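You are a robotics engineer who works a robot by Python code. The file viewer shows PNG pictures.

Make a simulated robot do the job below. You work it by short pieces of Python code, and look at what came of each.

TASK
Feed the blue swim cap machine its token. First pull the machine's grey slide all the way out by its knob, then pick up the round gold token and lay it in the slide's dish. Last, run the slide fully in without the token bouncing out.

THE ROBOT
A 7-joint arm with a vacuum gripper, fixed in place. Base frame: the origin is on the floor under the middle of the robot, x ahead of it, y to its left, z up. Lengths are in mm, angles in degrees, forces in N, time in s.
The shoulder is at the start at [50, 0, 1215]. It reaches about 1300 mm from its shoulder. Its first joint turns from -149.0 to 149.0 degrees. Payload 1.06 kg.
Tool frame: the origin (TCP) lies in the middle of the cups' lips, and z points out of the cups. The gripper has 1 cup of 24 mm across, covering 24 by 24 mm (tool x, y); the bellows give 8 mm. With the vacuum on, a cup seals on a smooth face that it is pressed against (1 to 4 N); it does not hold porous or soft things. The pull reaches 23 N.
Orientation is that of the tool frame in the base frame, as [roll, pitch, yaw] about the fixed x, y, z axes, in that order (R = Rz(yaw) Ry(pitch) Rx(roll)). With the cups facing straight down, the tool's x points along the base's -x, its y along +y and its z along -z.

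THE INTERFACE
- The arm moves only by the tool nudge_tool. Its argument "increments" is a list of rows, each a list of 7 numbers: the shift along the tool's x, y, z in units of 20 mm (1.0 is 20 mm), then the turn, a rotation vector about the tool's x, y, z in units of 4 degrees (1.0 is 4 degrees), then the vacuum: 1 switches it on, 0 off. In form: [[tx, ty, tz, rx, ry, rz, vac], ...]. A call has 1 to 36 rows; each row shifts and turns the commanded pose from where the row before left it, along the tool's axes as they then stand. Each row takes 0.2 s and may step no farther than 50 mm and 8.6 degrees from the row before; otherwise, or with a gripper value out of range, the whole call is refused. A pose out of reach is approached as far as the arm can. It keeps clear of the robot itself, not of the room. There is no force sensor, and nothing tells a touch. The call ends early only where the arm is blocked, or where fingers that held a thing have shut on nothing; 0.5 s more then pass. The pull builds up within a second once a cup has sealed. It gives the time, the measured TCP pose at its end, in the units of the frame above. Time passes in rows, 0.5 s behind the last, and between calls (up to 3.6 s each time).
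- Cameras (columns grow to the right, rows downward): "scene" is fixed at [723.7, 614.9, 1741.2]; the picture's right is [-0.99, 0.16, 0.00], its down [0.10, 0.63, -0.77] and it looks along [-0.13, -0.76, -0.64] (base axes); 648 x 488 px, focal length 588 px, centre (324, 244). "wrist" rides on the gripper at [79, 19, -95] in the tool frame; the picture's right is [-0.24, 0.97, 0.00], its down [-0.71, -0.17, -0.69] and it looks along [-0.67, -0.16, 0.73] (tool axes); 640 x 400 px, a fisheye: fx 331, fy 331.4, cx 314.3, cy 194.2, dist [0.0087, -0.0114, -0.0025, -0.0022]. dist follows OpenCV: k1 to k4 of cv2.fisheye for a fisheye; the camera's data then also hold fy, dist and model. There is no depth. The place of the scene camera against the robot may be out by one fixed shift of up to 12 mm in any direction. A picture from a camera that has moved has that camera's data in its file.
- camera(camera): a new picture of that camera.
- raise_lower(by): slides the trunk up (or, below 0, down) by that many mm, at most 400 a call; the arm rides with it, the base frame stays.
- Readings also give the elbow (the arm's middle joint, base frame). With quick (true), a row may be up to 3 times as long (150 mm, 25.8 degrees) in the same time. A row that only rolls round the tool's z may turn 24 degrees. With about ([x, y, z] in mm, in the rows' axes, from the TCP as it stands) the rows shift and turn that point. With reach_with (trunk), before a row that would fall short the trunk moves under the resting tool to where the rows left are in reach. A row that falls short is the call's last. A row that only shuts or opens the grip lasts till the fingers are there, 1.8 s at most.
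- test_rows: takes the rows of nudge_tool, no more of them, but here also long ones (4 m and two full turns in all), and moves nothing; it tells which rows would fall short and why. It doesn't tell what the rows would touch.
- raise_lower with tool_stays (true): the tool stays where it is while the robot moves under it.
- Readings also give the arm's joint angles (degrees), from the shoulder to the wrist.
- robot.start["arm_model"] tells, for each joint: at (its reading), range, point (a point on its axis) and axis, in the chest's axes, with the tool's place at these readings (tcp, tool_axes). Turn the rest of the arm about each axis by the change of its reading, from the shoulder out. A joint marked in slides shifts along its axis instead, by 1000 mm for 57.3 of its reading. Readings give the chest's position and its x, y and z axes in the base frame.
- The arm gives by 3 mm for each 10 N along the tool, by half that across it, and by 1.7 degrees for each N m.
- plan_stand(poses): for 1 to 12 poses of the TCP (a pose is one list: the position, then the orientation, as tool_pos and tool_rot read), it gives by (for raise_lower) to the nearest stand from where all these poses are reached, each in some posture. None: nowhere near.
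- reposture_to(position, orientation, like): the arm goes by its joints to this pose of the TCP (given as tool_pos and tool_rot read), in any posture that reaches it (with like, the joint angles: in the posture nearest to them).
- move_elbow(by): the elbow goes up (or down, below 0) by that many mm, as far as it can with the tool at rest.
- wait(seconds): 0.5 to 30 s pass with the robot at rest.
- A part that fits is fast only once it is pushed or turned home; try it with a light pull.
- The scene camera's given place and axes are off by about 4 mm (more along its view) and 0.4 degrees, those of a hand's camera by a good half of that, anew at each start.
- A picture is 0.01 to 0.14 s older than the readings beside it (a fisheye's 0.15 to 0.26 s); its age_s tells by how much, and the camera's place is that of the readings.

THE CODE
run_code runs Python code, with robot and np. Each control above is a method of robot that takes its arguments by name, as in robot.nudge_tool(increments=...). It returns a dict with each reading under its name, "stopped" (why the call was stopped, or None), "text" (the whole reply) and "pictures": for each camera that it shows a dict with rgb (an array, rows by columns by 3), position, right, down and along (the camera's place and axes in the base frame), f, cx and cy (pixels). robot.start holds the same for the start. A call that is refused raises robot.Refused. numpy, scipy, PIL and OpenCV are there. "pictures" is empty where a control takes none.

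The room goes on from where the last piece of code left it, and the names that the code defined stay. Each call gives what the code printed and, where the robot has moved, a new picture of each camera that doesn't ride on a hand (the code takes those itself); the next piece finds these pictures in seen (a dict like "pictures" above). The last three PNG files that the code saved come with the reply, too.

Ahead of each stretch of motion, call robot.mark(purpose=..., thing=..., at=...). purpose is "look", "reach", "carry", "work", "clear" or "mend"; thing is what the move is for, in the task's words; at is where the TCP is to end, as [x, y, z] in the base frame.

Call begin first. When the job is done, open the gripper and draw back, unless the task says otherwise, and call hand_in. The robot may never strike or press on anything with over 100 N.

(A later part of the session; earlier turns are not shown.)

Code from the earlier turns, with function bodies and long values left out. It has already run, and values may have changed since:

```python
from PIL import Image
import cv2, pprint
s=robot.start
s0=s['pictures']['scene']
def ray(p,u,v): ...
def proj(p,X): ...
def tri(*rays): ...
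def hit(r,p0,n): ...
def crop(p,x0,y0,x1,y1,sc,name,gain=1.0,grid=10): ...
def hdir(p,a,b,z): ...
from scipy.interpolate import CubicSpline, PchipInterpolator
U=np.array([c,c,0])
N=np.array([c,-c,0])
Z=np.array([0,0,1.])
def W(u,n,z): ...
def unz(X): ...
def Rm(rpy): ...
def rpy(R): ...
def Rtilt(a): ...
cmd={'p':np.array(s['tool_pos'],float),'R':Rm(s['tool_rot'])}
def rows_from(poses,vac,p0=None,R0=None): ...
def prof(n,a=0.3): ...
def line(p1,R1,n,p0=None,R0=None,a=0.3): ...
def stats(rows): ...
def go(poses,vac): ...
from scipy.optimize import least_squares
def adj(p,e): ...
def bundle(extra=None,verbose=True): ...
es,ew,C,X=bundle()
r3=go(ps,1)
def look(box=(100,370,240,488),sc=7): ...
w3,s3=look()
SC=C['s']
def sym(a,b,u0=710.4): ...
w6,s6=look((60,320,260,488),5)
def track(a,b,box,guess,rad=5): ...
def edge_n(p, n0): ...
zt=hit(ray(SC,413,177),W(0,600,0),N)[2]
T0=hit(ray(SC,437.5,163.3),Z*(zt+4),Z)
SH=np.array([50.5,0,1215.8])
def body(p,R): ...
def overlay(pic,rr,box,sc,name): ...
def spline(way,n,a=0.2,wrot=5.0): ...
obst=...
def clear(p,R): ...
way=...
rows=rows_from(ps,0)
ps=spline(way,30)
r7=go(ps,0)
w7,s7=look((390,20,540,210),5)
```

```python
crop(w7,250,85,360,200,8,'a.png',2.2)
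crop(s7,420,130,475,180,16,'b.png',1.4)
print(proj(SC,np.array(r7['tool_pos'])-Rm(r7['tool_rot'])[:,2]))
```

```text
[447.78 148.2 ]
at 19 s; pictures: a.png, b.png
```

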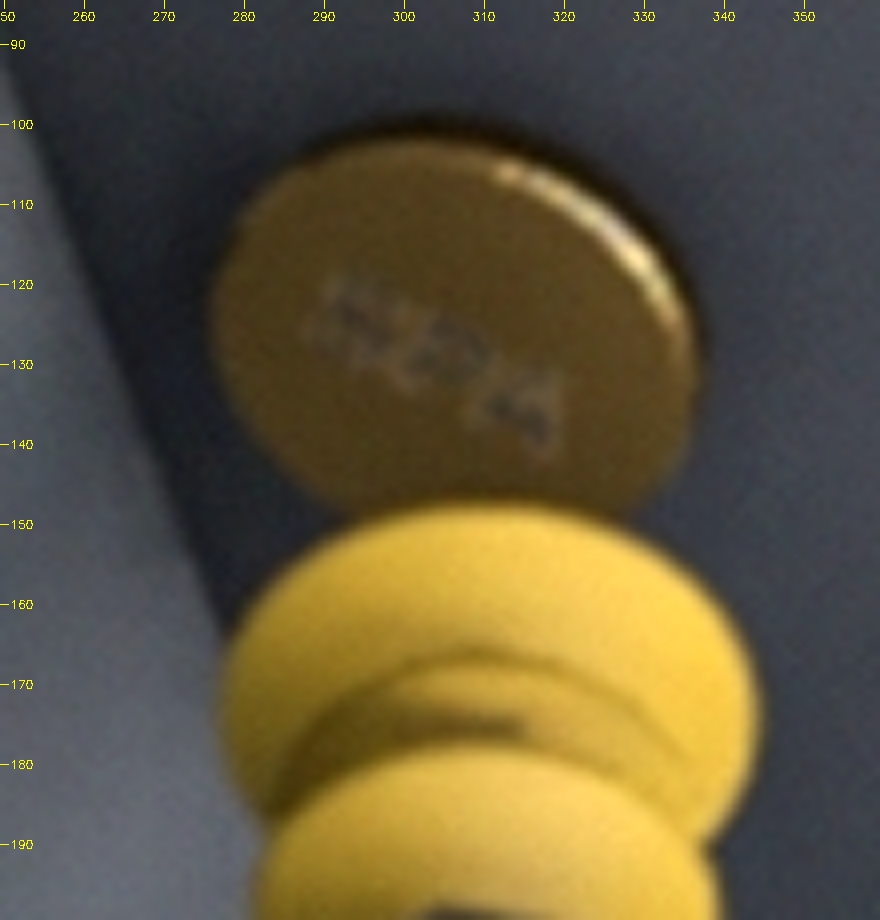

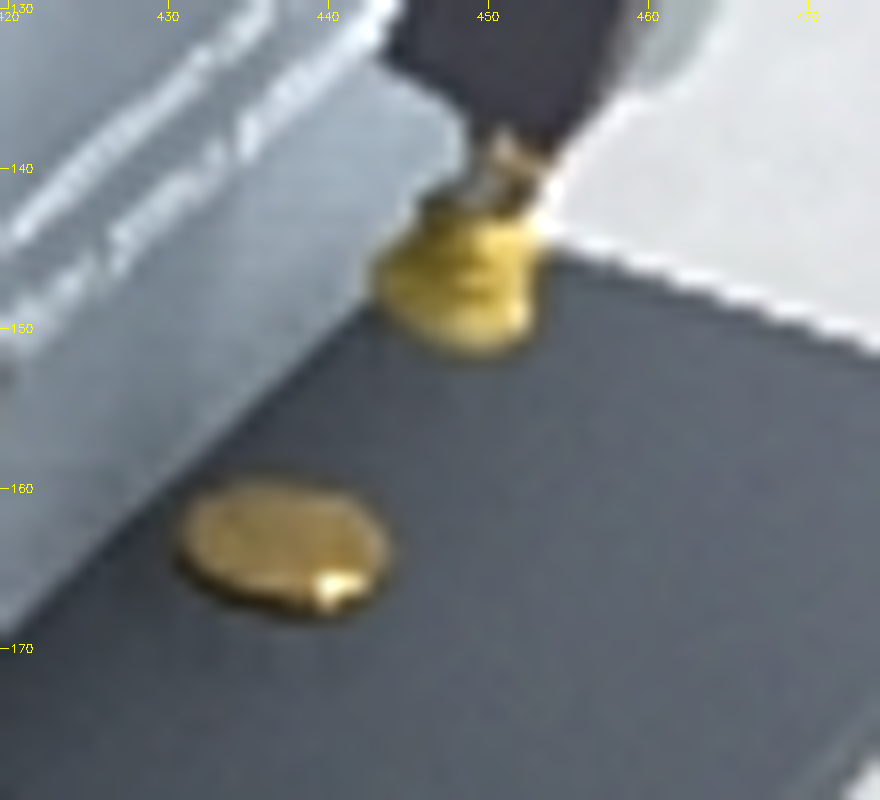

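```python
WC=adj(w7,ew)
T,e=tri(ray(SC,437.3,163.3),ray(WC,306.2,128.5));print('token',unz(T),e)
S3,e=tri(ray(SC,456.5,193),ray(WC,476.5,228.5));print('shelf corner',unz(S3),e)
out=[(275.8,123),(280,111.5),(289,104),(301,101.3),(315,104),(328,112.5),(336,124),(336.5,136),(332.5,144),(328,148.5),(293,148.5),(283,140),(278,132)]
q=np.array([unz(hit(ray(WC,*uv),T,Z))[:2] for uv in out])
sol=least_squares(lambda x:np.linalg.norm(q-x[:2],axis=1)-x[2],[*q.mean(0),16]);print(sol.x,sol.fun)
for uv in ((216,0),(250,92),(277,162)): print('panel foot',unz(hit(ray(WC,*uv),S3,Z)))
for uv in ((496,10),(494,100),(477,228)): print('front',unz(hit(ray(WC,*uv),S3,Z)))
tu,tn,tz=sol.x[0],sol.x[1],T[2]
for dn in (0,2):
  for a in (8,10,11,12,13,14,16): print(dn,a,clear(W(tu,tn-dn,tz),Rtilt(a)))
```

```text
token [-234.78  574.15  968.23] [0.6, 0.6]
shelf corner [-152.42  481.85  962.2 ] [0.1, 0.1]
[-234.93  573.64   15.8 ] [ 0.13 -0.21 -0.08  0.05  0.05  0.    0.24 -0.03 -0.2  -0.1   0.2  -0.02
 -0.02]
panel foot [-306.99  600.48  962.2 ]
panel foot [-256.3   600.43  962.2 ]
panel foot [-209.09  600.31  962.2 ]
front [-286.21  482.09  962.2 ]
front [-243.81  481.94  962.2 ]
front [-152.98  481.46  962.2 ]
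0 8 (581, [(4.6, 'wrist', 'bC'), (6.6, 'hose', 'panel')])
0 10 (575, [(7.1, 'cup', 'shelf'), (8.5, 'hose', 'panel')])
0 11 (572, [(6.9, 'cup', 'shelf'), (9.4, 'hose', 'panel')])
0 12 (570, [(6.7, 'cup', 'shelf'), (10.3, 'hose', 'panel')])
0 13 (567, [(6.5, 'cup', 'shelf'), (11.3, 'hose', 'panel')])
0 14 (564, [(6.3, 'cup', 'shelf'), (12.3, 'hose', 'panel')])
0 16 (559, [(5.9, 'cup', 'shelf'), (14.2, 'hose', 'panel')])
2 8 (579, [(6.6, 'wrist', 'bC'), (7.6, 'cup', 'shelf')])
2 10 (574, [(7.1, 'cup', 'shelf'), (10.5, 'hose', 'panel')])
2 11 (571, [(6.9, 'cup', 'shelf'), (11.4, 'hose', 'panel')])
2 12 (568, [(6.7, 'cup', 'shelf'), (12.3, 'hose', 'panel')])
2 13 (565, [(6.5, 'cup', 'shelf'), (13.3, 'hose', 'panel')])
2 14 (562, [(6.3, 'cup', 'shelf'), (14.3, 'hose', 'panel')])
2 16 (557, [(5.9, 'cup', 'shelf'), (16.2, 'hose', 'panel')])
at 19 s; pictures: none, as the robot has not moved
```

```python
robot.mark(purpose='reach',thing="round gold token",at=W(-235,572.5,967).tolist())
wp=[(-242,558.5,1007,13.5),(-239.3,564.5,996,12),(-236.6,570,984,10.5),(-235.7,571.8,975,10),(-235.7,571.8,969.5,10),(-235.7,571.8,966,10),(-235.7,571.8,964.3,10)]
ps=[(W(*x[:3]),Rtilt(x[3])) for x in wp]; ps+=[ps[-1]]*2
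r8=go(ps,[0,0,0,0,1,1,1,1,1])
w8,s8=look((400,60,510,200),7)
crop(w8,250,110,380,240,7,'a.png',2.2)
```

```text
t: 20.6
tool_pos: [237.6, -571.2, 968.7]
tool_rot: [-170.0, -0.1, -134.8]
joint angles: [73.3, 84.3, 2.7, 2.7, 4.8, -75.7, -119.3]
elbow: [183.3, -453.5, 1166.9]
joints allow a turn about the tool's z of: [290.0, -50.0]
trunk travel left (down, up): [-710.0, 0.0]
chest position: [0.0, 0.3, 1213.7]
chest axes: [[1.0, 0.0001, 0.0002], [-0.0001, 1.0, -0.0006], [-0.0002, 0.0006, 1.0]]
stopped None unz [-235.89  571.91  968.7 ] cmd [-235.7  571.8  964.3] rot err [ 0.    0.06 -0.21]
at 21 s; pictures: scene, b.png, w.png, a.png
```

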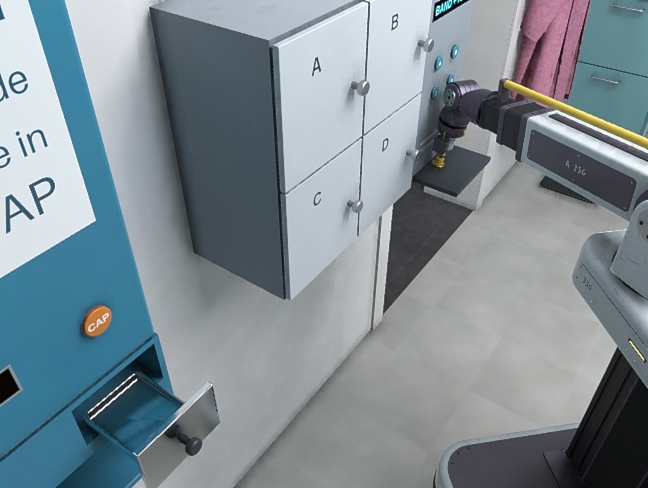

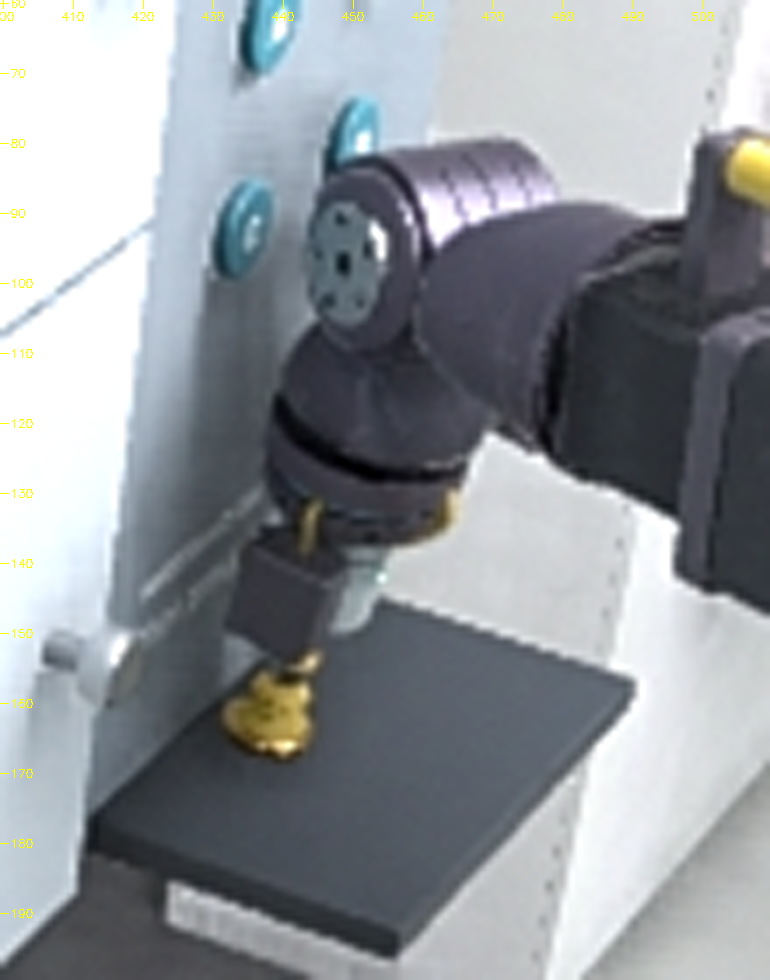

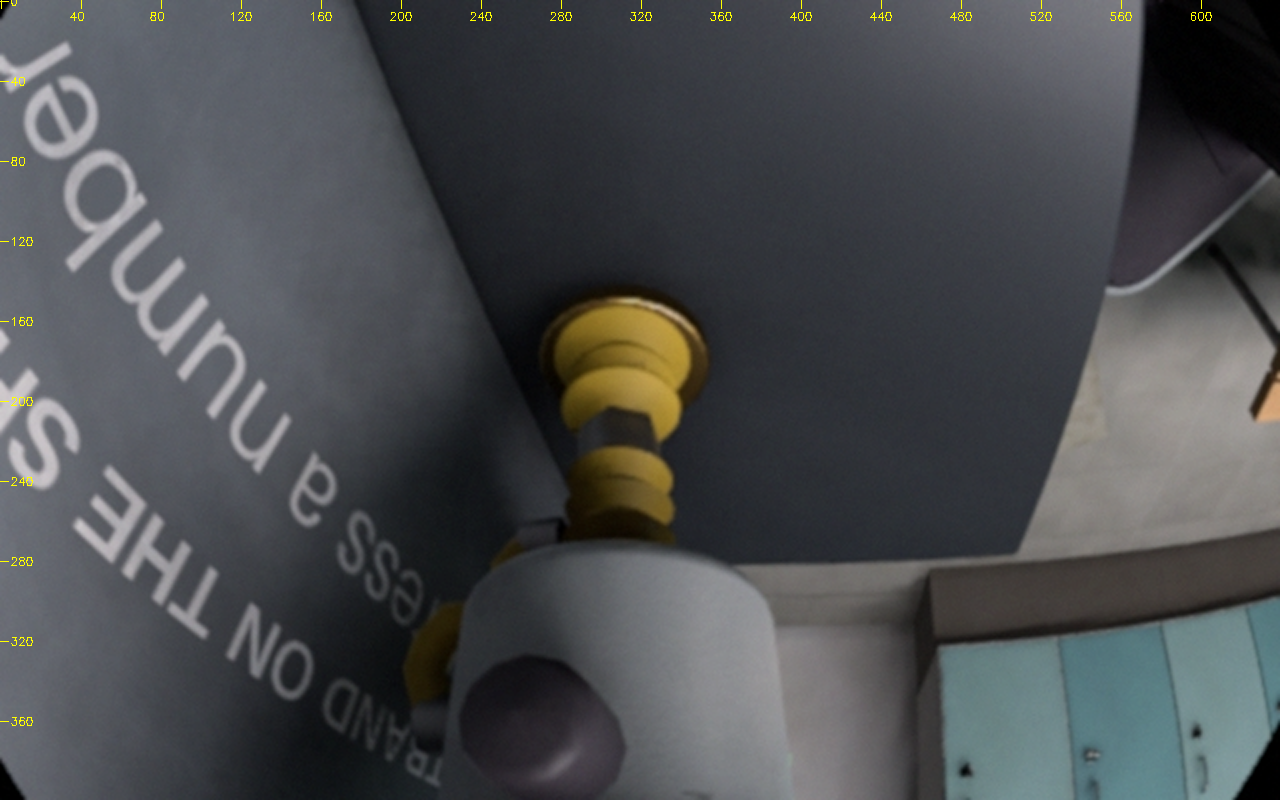

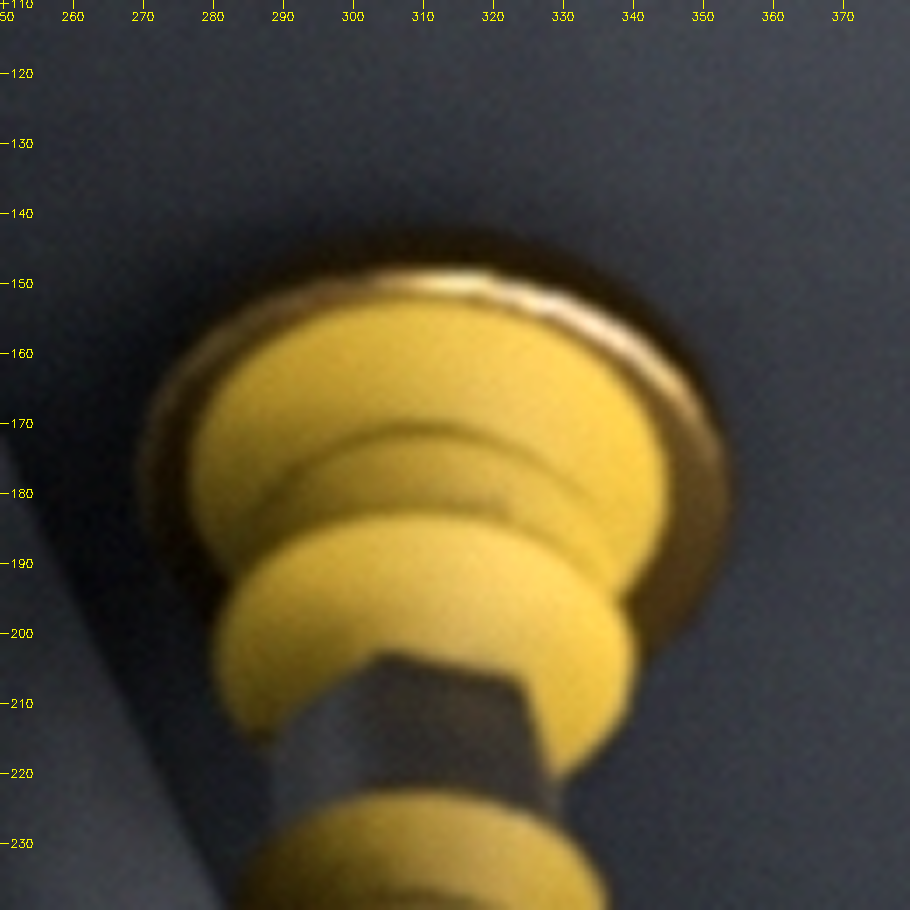

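```python
robot.mark(purpose='carry',thing="round gold token",at=W(710,550,1034).tolist())
wp=[(-235.7,571.3,969,10),(-235.7,568.5,979,10),(-234,562,993,10),(-231,555,1005,10),(-229,552,1010,10)]
r9=go([(W(*x[:3]),Rtilt(x[3])) for x in wp],1)
w9,s9=look((400,60,510,200),7)
crop(w9,250,110,380,240,7,'a.png',2.2)
```

```text
t: 22.1
tool_pos: [229.6, -552.8, 1010.7]
tool_rot: [-169.9, -0.1, -134.8]
joint angles: [73.6, 88.5, 2.0, 2.0, 4.9, -79.7, -119.4]
elbow: [179.3, -435.0, 1204.7]
joints allow a turn about the tool's z of: [290.0, -50.0]
trunk travel left (down, up): [-710.0, 0.0]
chest position: [0.4, 0.2, 1214.2]
chest axes: [[1.0, 0.0, 0.0], [0.0, 1.0, 0.0], [0.0, 0.0, 1.0]]
stopped None unz [-228.54  553.24 1010.7 ] cmd [-229.  552. 1010.] rot err [ 0.1   0.06 -0.21]
at 22 s; pictures: scene, b.png, w.png, a.png
```

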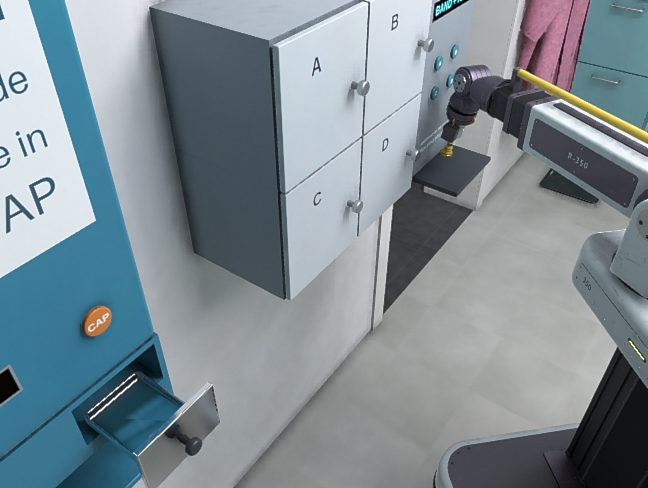

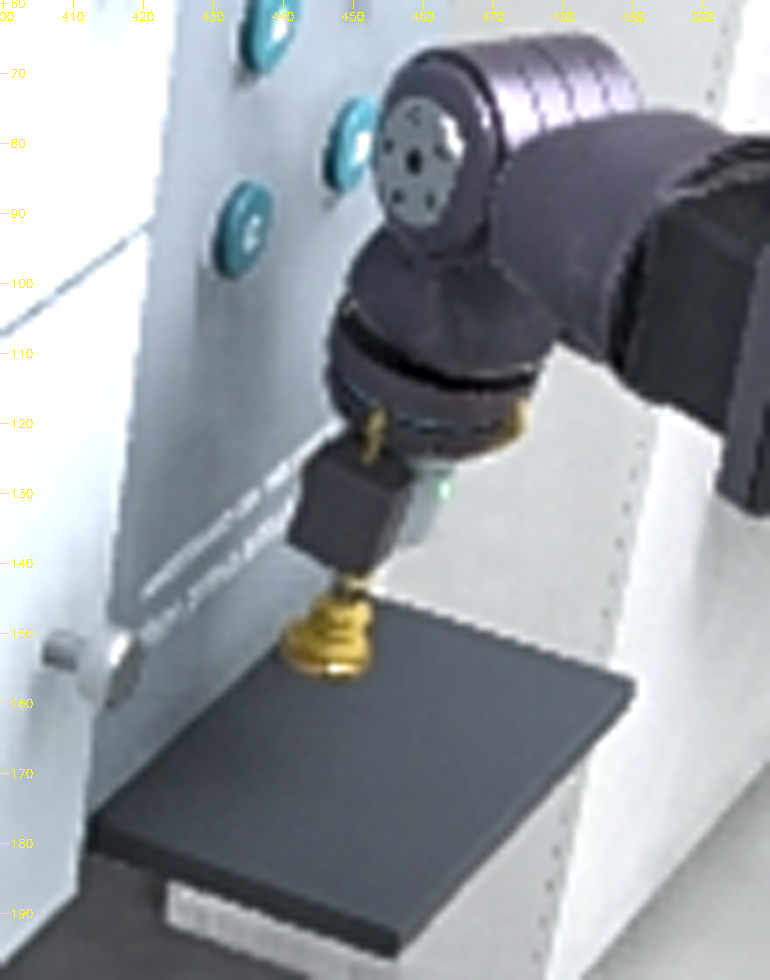

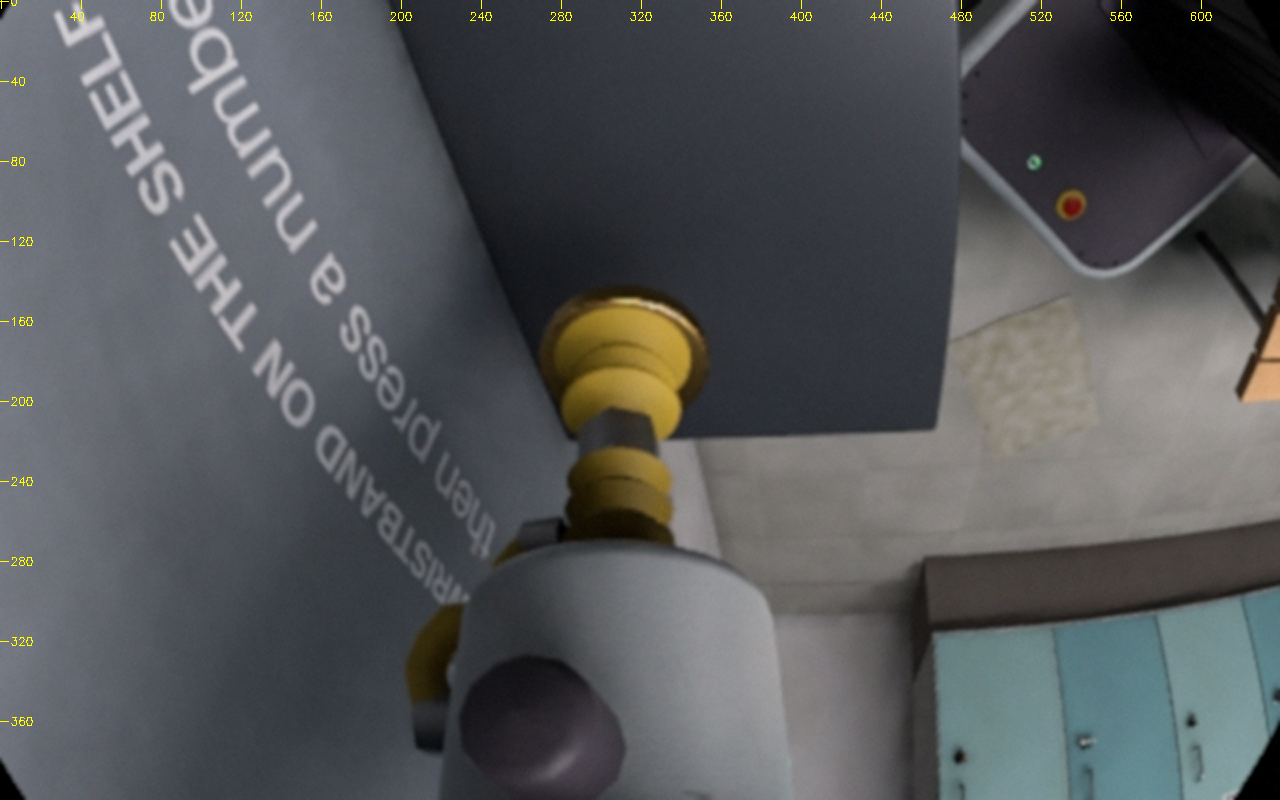

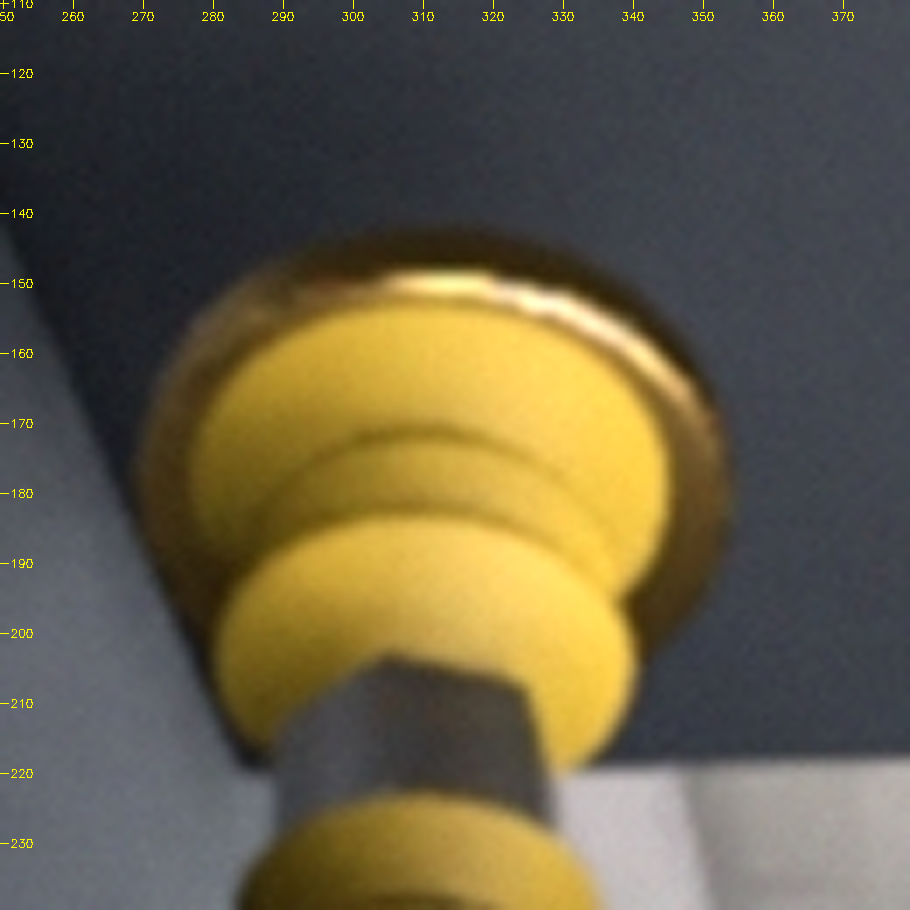

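```python
obst['dish']=((662,760),(486,630),(1018,1046))
way=[[*unz(cmd['p']),10],[-170,535,1035,7],[-78,522,1052,2],[35,523,1060,0],[160,508,1064,0],[300,510,1070,1],[480,527,1080,3],[630,542,1084,5],[685,544,1078,5],[710,544,1066,5]]
ps=spline(way,30)
for p,R in ps: print(unz(p),clear(p,R))
rows=rows_from(ps,1);stats(rows);print(robot.test_rows(increments=rows)['text'])
del obst['dish'];print(clear(W(710,544,1031),Rtilt(5)))
```

```text
[-224.78  550.51 1012.24] (548, [(30.8, 'flange', 'bC'), (31.4, 'hose', 'panel')])
[-212.39  546.31 1018.54] (540, [(33.5, 'flange', 'bC'), (34.7, 'wrist', 'bA')])
[-192.3   540.26 1027.5 ] (529, [(37.4, 'flange', 'bC'), (38.2, 'wrist', 'bA')])
[-165.25  534.06 1036.25] (517, [(39.7, 'box', 'kD'), (42.8, 'wrist', 'doors')])
[-132.32  527.65 1043.76] (505, [(26.6, 'box', 'kD'), (33.3, 'wrist', 'doors')])
[ -95.97  522.74 1049.84] (497, [(18.8, 'hose', 'kD'), (27.4, 'cup', 'kD')])
[ -59.13  522.08 1053.84] (492, [(20.9, 'hose', 'kD'), (26.8, 'cup', 'kD')])
[ -21.96  522.5  1056.81] (489, [(28.1, 'wrist', 'doors'), (32.0, 'flange', 'doors')])
[  15.34  522.92 1059.06] (489, [(27.4, 'wrist', 'doors'), (30.3, 'flange', 'doors')])
[  52.43  522.21 1060.71] (488, [(28.0, 'wrist', 'doors'), (30.9, 'flange', 'doors')])
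[  89.37  516.95 1061.89] (486, [(31.7, 'wrist', 'doors'), (36.1, 'flange', 'doors')])
[ 126.3   510.68 1062.92] (485, [(36.5, 'wrist', 'doors'), (38.7, 'wrist', 'kA')])
[ 163.32  508.   1064.12] (491, [(32.6, 'wrist', 'kA'), (36.2, 'hose', 'kC')])
[ 200.49  508.21 1065.56] (502, [(33.0, 'wrist', 'kA'), (37.4, 'wrist', 'doors')])
[ 237.75  508.7  1067.13] (515, [(37.1, 'wrist', 'doors'), (45.3, 'flange', 'doors')])
[ 275.    509.43 1068.82] (530, [(37.1, 'wrist', 'doors'), (45.3, 'flange', 'doors')])
[ 312.15  510.4  1070.61] (548, [(37.0, 'wrist', 'doors'), (45.1, 'flange', 'doors')])
[ 349.22  512.79 1072.74] (569, [(35.8, 'wrist', 'doors'), (43.5, 'flange', 'doors')])
[ 386.24  516.43 1075.05] (592, [(43.8, 'wrist', 'doors'), (49.2, 'flange', 'doors')])
[ 423.24  520.7  1077.28] (617, [(60.8, 'wrist', 'doors'), (68.7, 'flange', 'doors')])
[ 460.25  524.95 1079.2 ] (643, [(72.6, 'cam', 'doors'), (87.8, 'wrist', 'doors')])
[ 497.28  528.78 1080.63] (670, [(82.6, 'cam', 'doors'), (110.1, 'box', 'machine')])
[ 534.34  533.   1081.98] (698, [(78.8, 'box', 'machine'), (84.1, 'box', 'plate')])
[ 571.41  537.19 1083.14] (726, [(55.4, 'box', 'machine'), (58.6, 'box', 'plate')])
[ 608.03  540.6  1083.87] (755, [(34.7, 'wrist', 'machine'), (38.7, 'flange', 'machine')])
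[ 642.23  542.61 1083.64] (782, [(30.0, 'wrist', 'machine'), (32.8, 'hose', 'machine')])
[ 671.76  543.82 1080.37] (806, [(28.9, 'wrist', 'machine'), (29.2, 'flange', 'CAP')])
[ 693.16  544.   1075.41] (822, [(26.3, 'flange', 'CAP'), (28.4, 'cup', 'dish')])
[ 705.82  544.   1068.59] (832, [(21.5, 'cup', 'dish'), (26.3, 'flange', 'CAP')])
[ 710.  544. 1066.] (835, [(19.0, 'cup', 'dish'), (26.3, 'flange', 'CAP')])
rows 30 max step 37.46869170040456 max turn 2.0549885673385373
every row is in reach
(834, [(19.3, 'cam', 'plate'), (22.9, 'wrist', 'CAP')])
at 22 s; pictures: scene
```

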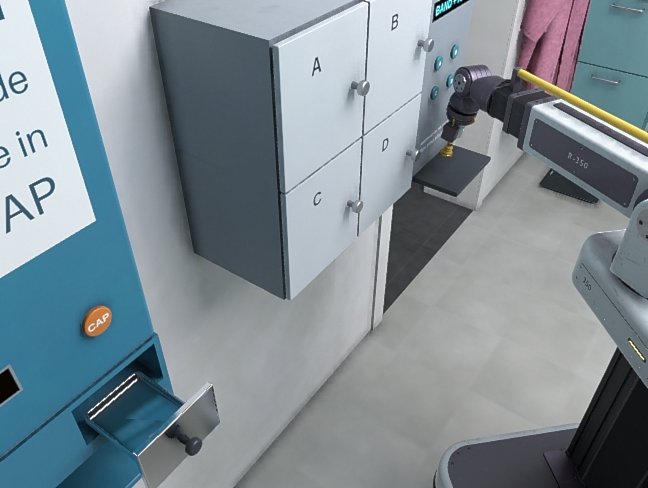

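```python
way=[[*unz(cmd['p']),10],[-170,533,1042,7],[-78,521,1062,2],[35,523,1067,0],[160,510,1068,0],[300,510,1072,1],[480,527,1080,3],[630,542,1084,5],[685,544,1078,5],[710,544,1066,5]]
robot.mark(purpose='carry',thing="round gold token",at=W(710,544,1031).tolist())
r10=go(spline(way,30),1)
w10,s10=look((60,280,260,488),5)
```

```text
t: 28.4
tool_pos: [886.7, 117.5, 1066.0]
tool_rot: [-175.0, 0.0, -135.0]
joint angles: [-8.9, 93.0, 10.2, 10.2, -4.0, -90.0, -36.1]
elbow: [773.9, 114.0, 1250.6]
joints allow a turn about the tool's z of: [200.0, -130.0]
trunk travel left (down, up): [-710.0, 0.0]
chest position: [0.4, 0.4, 1214.2]
chest axes: [[1.0, 0.0, 0.0], [0.0, 1.0, -0.0001], [0.0, 0.0001, 1.0]]
stopped None unz [ 710.08  543.91 1066.  ] cmd [ 710.  544. 1066.] rot err [ 0. -0. -0.]
at 28 s; pictures: scene, b.png, w.png
```

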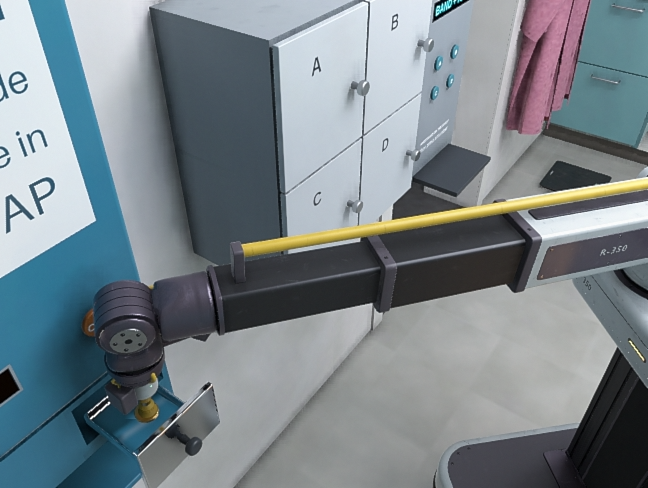

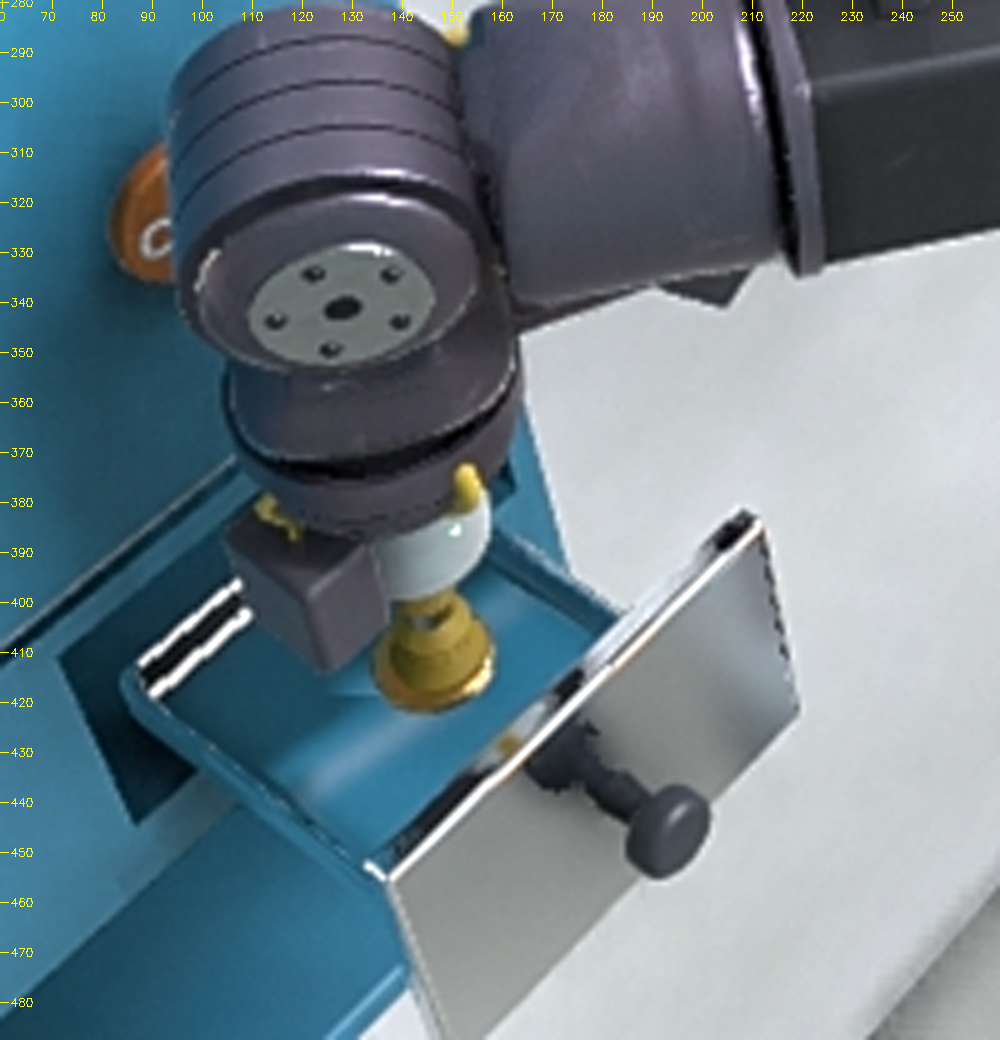

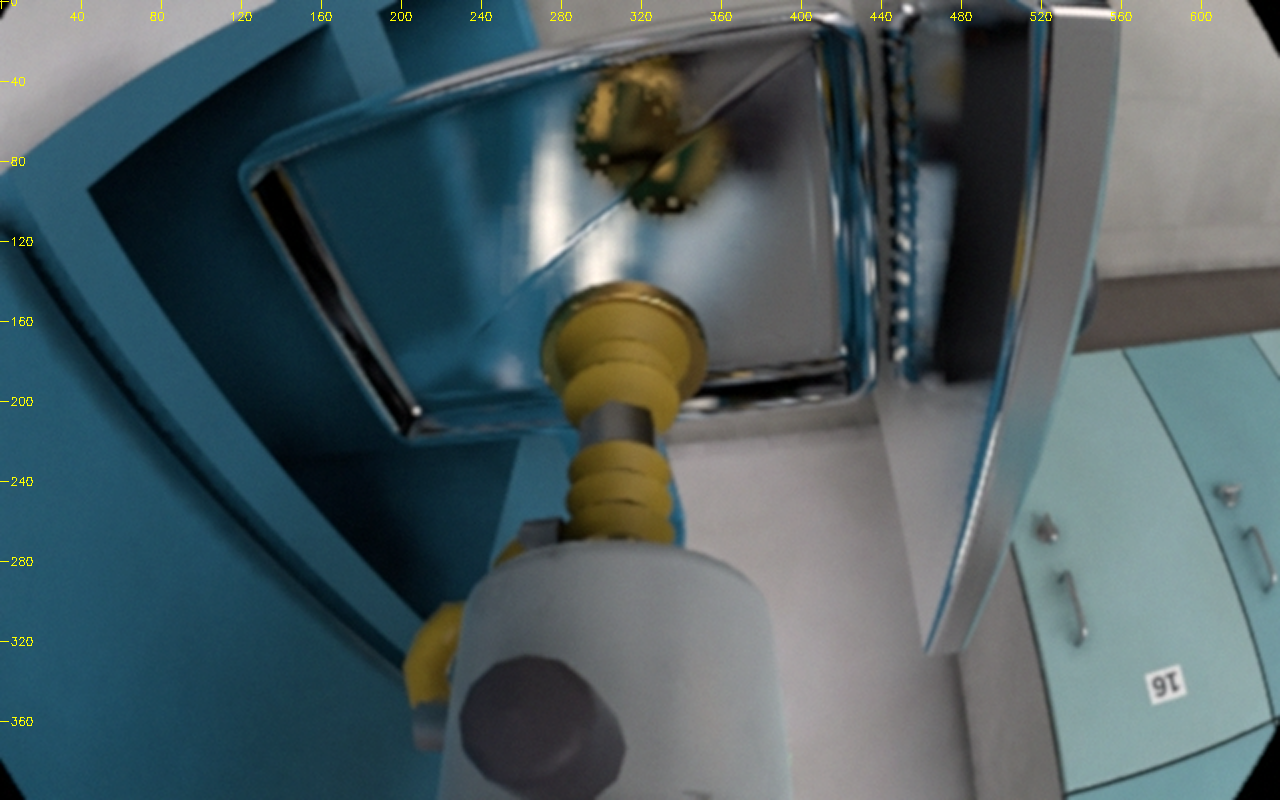

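```python
WC=adj(w10,ew)
for a,b in (((90,419),(208,205)),((137,378.5),(140,85)),((87.5,413),(201,214)),((135,373.5),(126,92))):
    X_,e=tri(ray(SC,*a),ray(WC,*b));print(unz(X_),e)
for z in (1024,1026,1028,1030):
    print(z,[unz(hit(ray(WC,*uv),Z*z,Z))[:2] for uv in ((208,205),(140,85),(419,179),(407,22))])
crop(w10,100,0,460,240,3,'a.png',1.8,grid=20)
for a in (3,4,5): print(a,clear(W(710.4,545,1031),Rtilt(a)))
```

```text
[ 753.91  623.58 1028.99] [0.7, 0.7]
[ 669.15  622.55 1030.81] [0.3, 0.3]
[ 752.64  625.94 1038.19] [0.5, 0.5]
[ 667.81  626.12 1038.45] [0.2, 0.2]
1024 [array([758.91, 628.67]), array([671.07, 628.69]), array([757.02, 499.1 ]), array([671.44, 498.97])]
1026 [array([757.05, 627.  ]), array([670.52, 627.02]), array([755.2 , 499.35]), array([670.88, 499.22])]
1028 [array([755.19, 625.32]), array([669.96, 625.35]), array([753.37, 499.6 ]), array([670.32, 499.47])]
1030 [array([753.33, 623.65]), array([669.41, 623.67]), array([751.54, 499.85]), array([669.76, 499.73])]
3 (839, [(15.1, 'wrist', 'CAP'), (21.1, 'wrist', 'machine')])
4 (837, [(18.5, 'wrist', 'CAP'), (21.6, 'cam', 'plate')])
5 (835, [(20.0, 'cam', 'plate'), (21.9, 'wrist', 'CAP')])
at 28 s; pictures: a.png
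```

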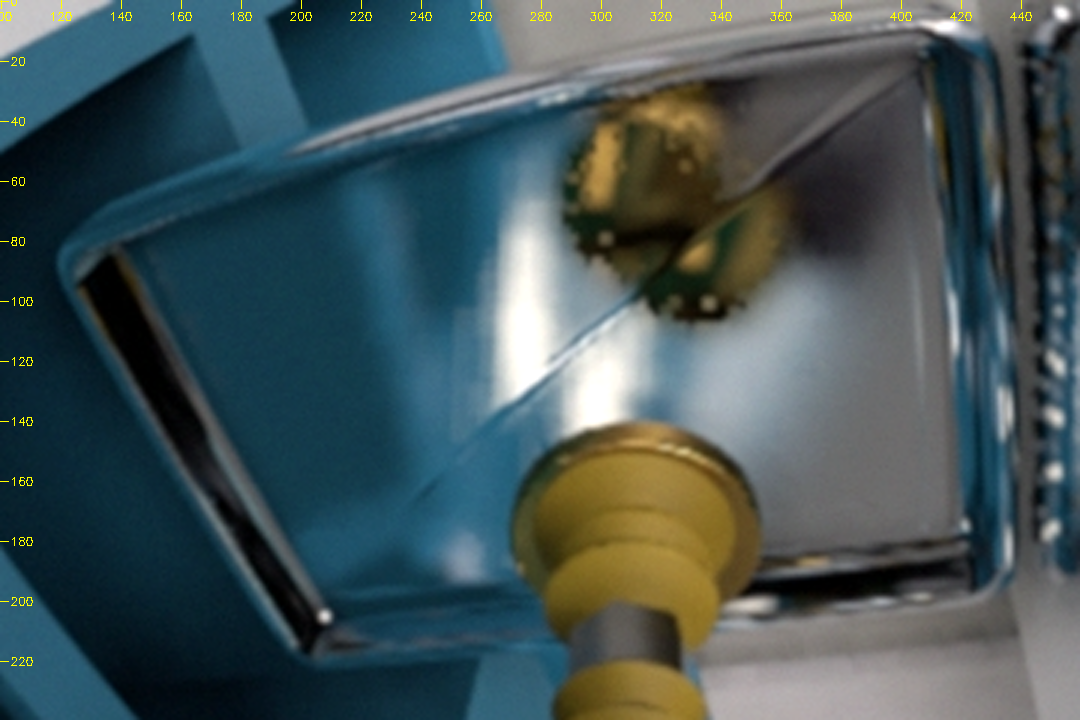

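```python
robot.mark(purpose='carry',thing="round gold token",at=W(710.4,545,1031).tolist())
wp=[(710,544,1062,4.9),(710.1,544.3,1053,4.5),(710.3,544.8,1043,4.1),(710.4,545,1036,4),(710.4,545,1032.5,4),(710.4,545,1030.5,4)]
r11=go([(W(*x[:3]),Rtilt(x[3])) for x in wp],1)
w11,s11=look((60,280,260,488),5)
crop(w11,250,100,380,240,7,'a.png',2.0)
print('cup shift',track(w10,w11,(285,185,335,240),(0,0),12))
```

```text
t: 30.0
tool_pos: [886.9, 117.3, 1033.5]
tool_rot: [-175.8, 0.2, -135.0]
joint angles: [-8.8, 90.7, 10.2, 10.2, -3.3, -88.0, -36.2]
elbow: [779.2, 111.3, 1221.6]
joints allow a turn about the tool's z of: [200.0, -130.0]
trunk travel left (down, up): [-710.0, 0.0]
chest position: [0.2, 0.2, 1214.3]
chest axes: [[1.0, 0.0, 0.0002], [0.0, 1.0, 0.0], [-0.0002, 0.0, 1.0]]
stopped None unz [ 710.08  544.19 1033.5 ] cmd [ 710.4  545.  1030.5] rot err [ 0.2  -0.2   0.01]
cup shift (array([ 1.38, -1.12]), 0.5744654536247253)
at 30 s; pictures: scene, b.png, w.png, a.png
```

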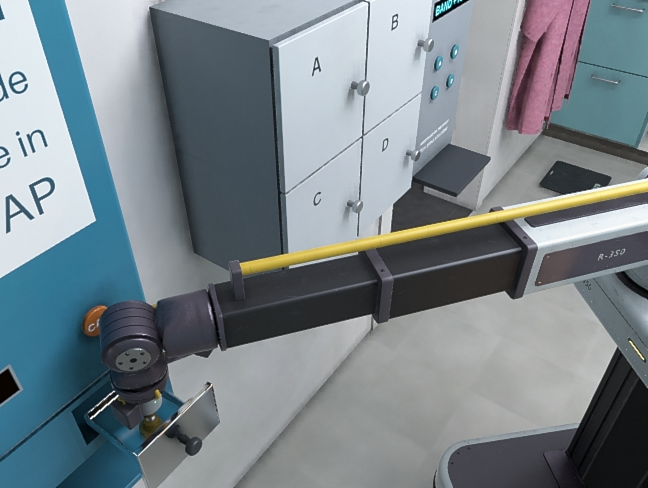

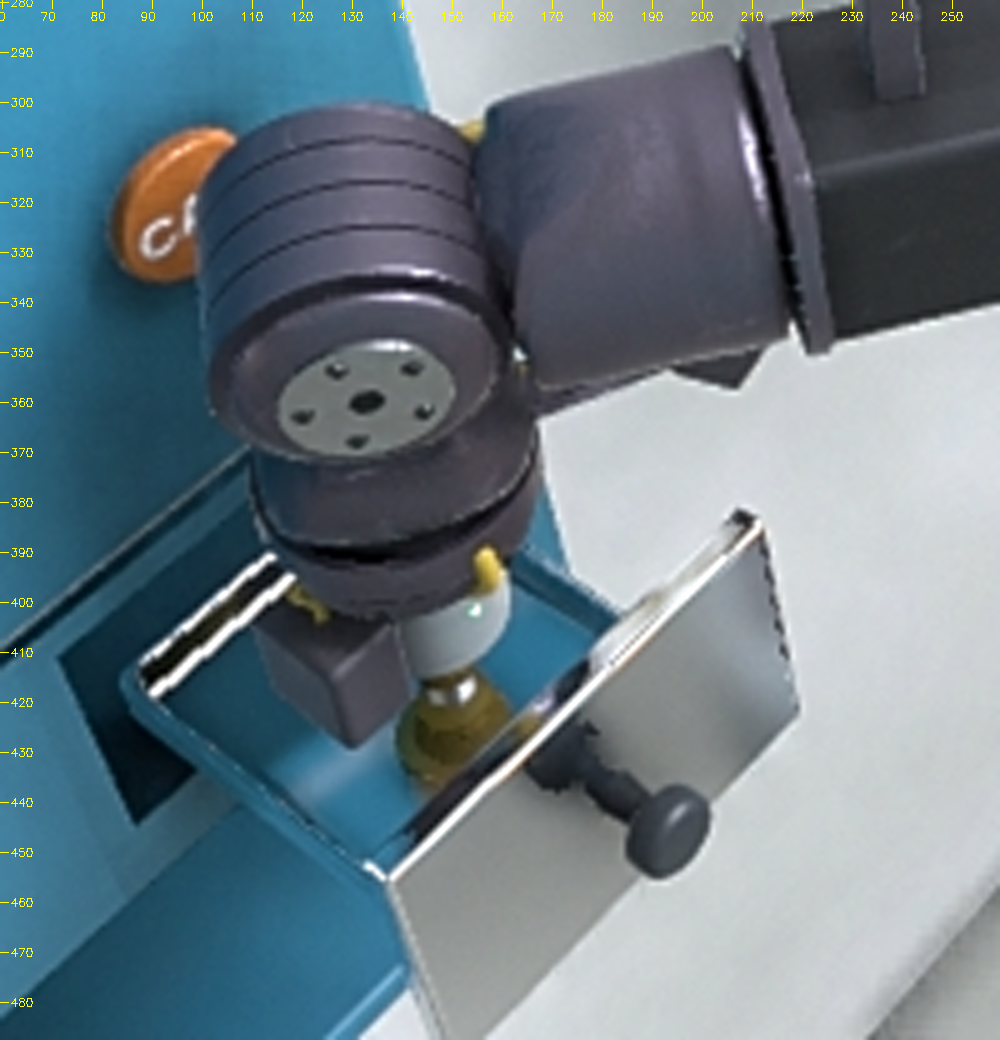

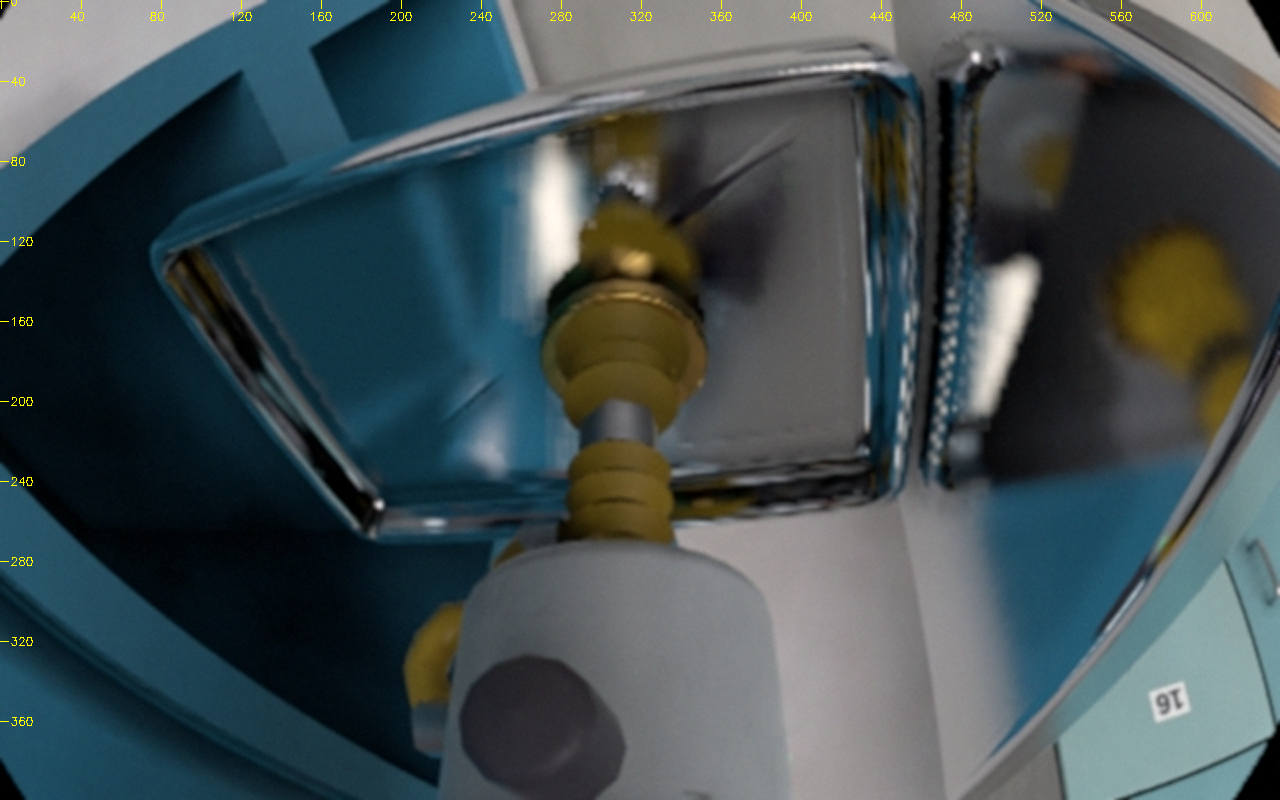

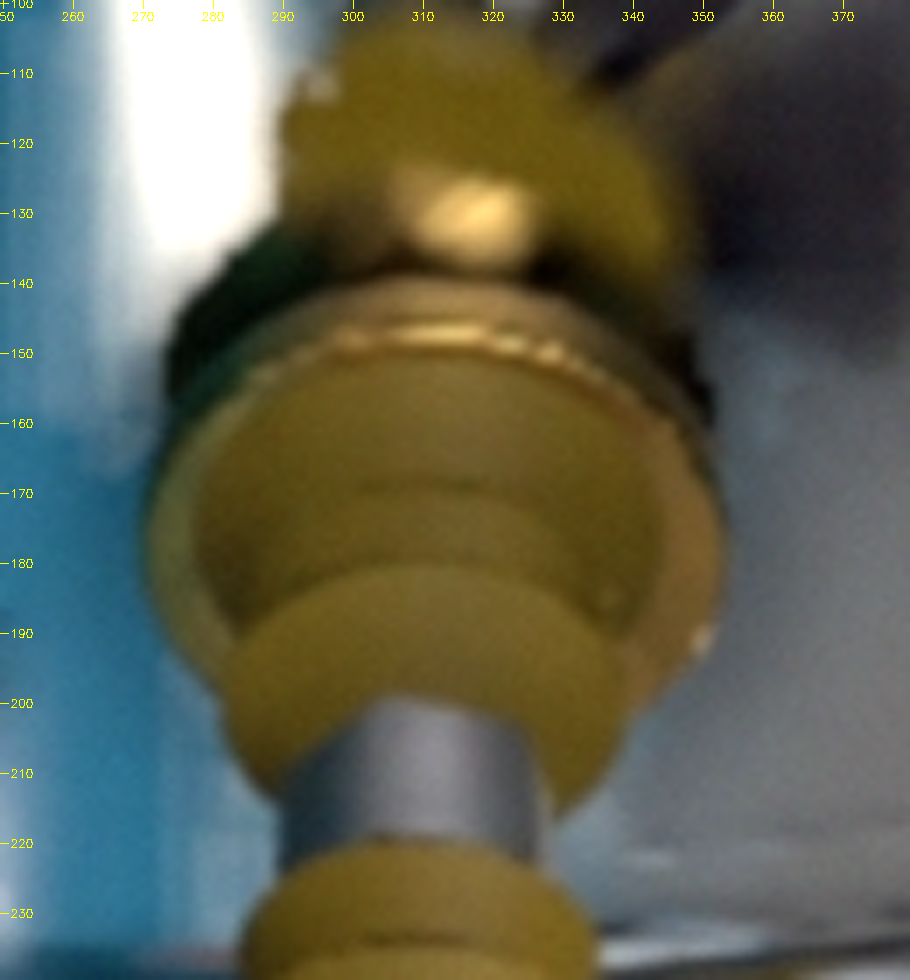

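```python
robot.mark(purpose='clear',thing="round gold token",at=W(710.4,544,1075).tolist())
wp=[(710.4,545,1030.5,4)]*3+[(710.4,545,1035,4),(710.4,545,1046,4.3),(710.4,544.6,1062,5),(710.4,544,1075,6)]
r12=go([(W(*x[:3]),Rtilt(x[3])) for x in wp],0)
w12,s12=look((60,280,260,488),5)
print(edge_n(s12,478))
way=[[*unz(cmd['p']),6],[710.4,531,1117,18],[710.3,482,1133,42],[710.2,440,1108,66],[710,430,1072,84],[709.9,442,1058.6,90]]
ps=spline(way,14,wrot=3.0)
for p,R in ps: print(unz(p),clear(p,R))
rows=rows_from(ps,0);stats(rows);print(robot.test_rows(increments=rows)['text'])
```

```text
t: 32.4
tool_pos: [885.6, 119.0, 1075.5]
tool_rot: [-174.2, 0.0, -134.9]
joint angles: [-9.1, 93.6, 10.1, 10.1, -4.8, -90.1, -36.0]
elbow: [772.4, 114.6, 1261.8]
joints allow a turn about the tool's z of: [200.0, -130.0]
trunk travel left (down, up): [-710.0, 0.0]
chest position: [0.6, 0.2, 1214.2]
chest axes: [[1.0, 0.0, -0.0002], [0.0, 1.0, 0.0], [0.0002, 0.0, 1.0]]
stopped None unz [ 710.36  542.07 1075.5 ] cmd [ 710.4  544.  1075. ] rot err [-0.2  -0.01 -0.1 ]
(np.float64(478.5000000000024), np.float64(207.61831684227403))
[ 710.4   542.96 1082.35] (831, [(31.8, 'flange', 'CAP'), (34.8, 'hose', 'machine')])
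[ 710.4   538.87 1100.7 ] (822, [(41.1, 'cup', 'plate'), (42.9, 'hose', 'machine')])
[ 710.4   531.32 1116.68] (808, [(35.1, 'cup', 'plate'), (53.2, 'hose', 'CAP')])
[ 710.39  519.5  1124.26] (791, [(27.3, 'cup', 'plate'), (56.3, 'cup', 'knob')])
[ 710.35  503.44 1129.88] (771, [(20.8, 'cup', 'plate'), (53.7, 'cup', 'knob')])
[ 710.31  487.08 1132.77] (753, [(21.2, 'cup', 'plate'), (53.2, 'cup', 'knob')])
[ 710.28  472.68 1131.53] (738, [(23.2, 'cup', 'plate'), (50.8, 'cup', 'knob')])
[ 710.26  457.93 1124.74] (726, [(28.4, 'cup', 'plate'), (43.2, 'cup', 'knob')])
[ 710.23  445.47 1114.9 ] (716, [(33.8, 'cup', 'plate'), (35.4, 'cup', 'knob')])
[ 710.18  438.01 1104.29] (711, [(29.4, 'cup', 'knob'), (37.4, 'cup', 'plate')])
[ 710.11  432.74 1090.24] (711, [(25.1, 'cup', 'knob'), (42.3, 'cup', 'plate')])
[ 710.02  430.08 1074.77] (714, [(24.1, 'cup', 'knob'), (46.4, 'cup', 'plate')])
[ 709.94  436.64 1063.09] (721, [(17.1, 'cup', 'knob'), (41.0, 'cup', 'plate')])
[ 709.9  442.  1058.6] (724, [(12.0, 'cup', 'knob'), (36.0, 'cup', 'plate')])
rows 14 max step 18.798250428210864 max turn 7.468995716887221
every row is in reach
at 32 s; pictures: scene, b.png, w.png
```

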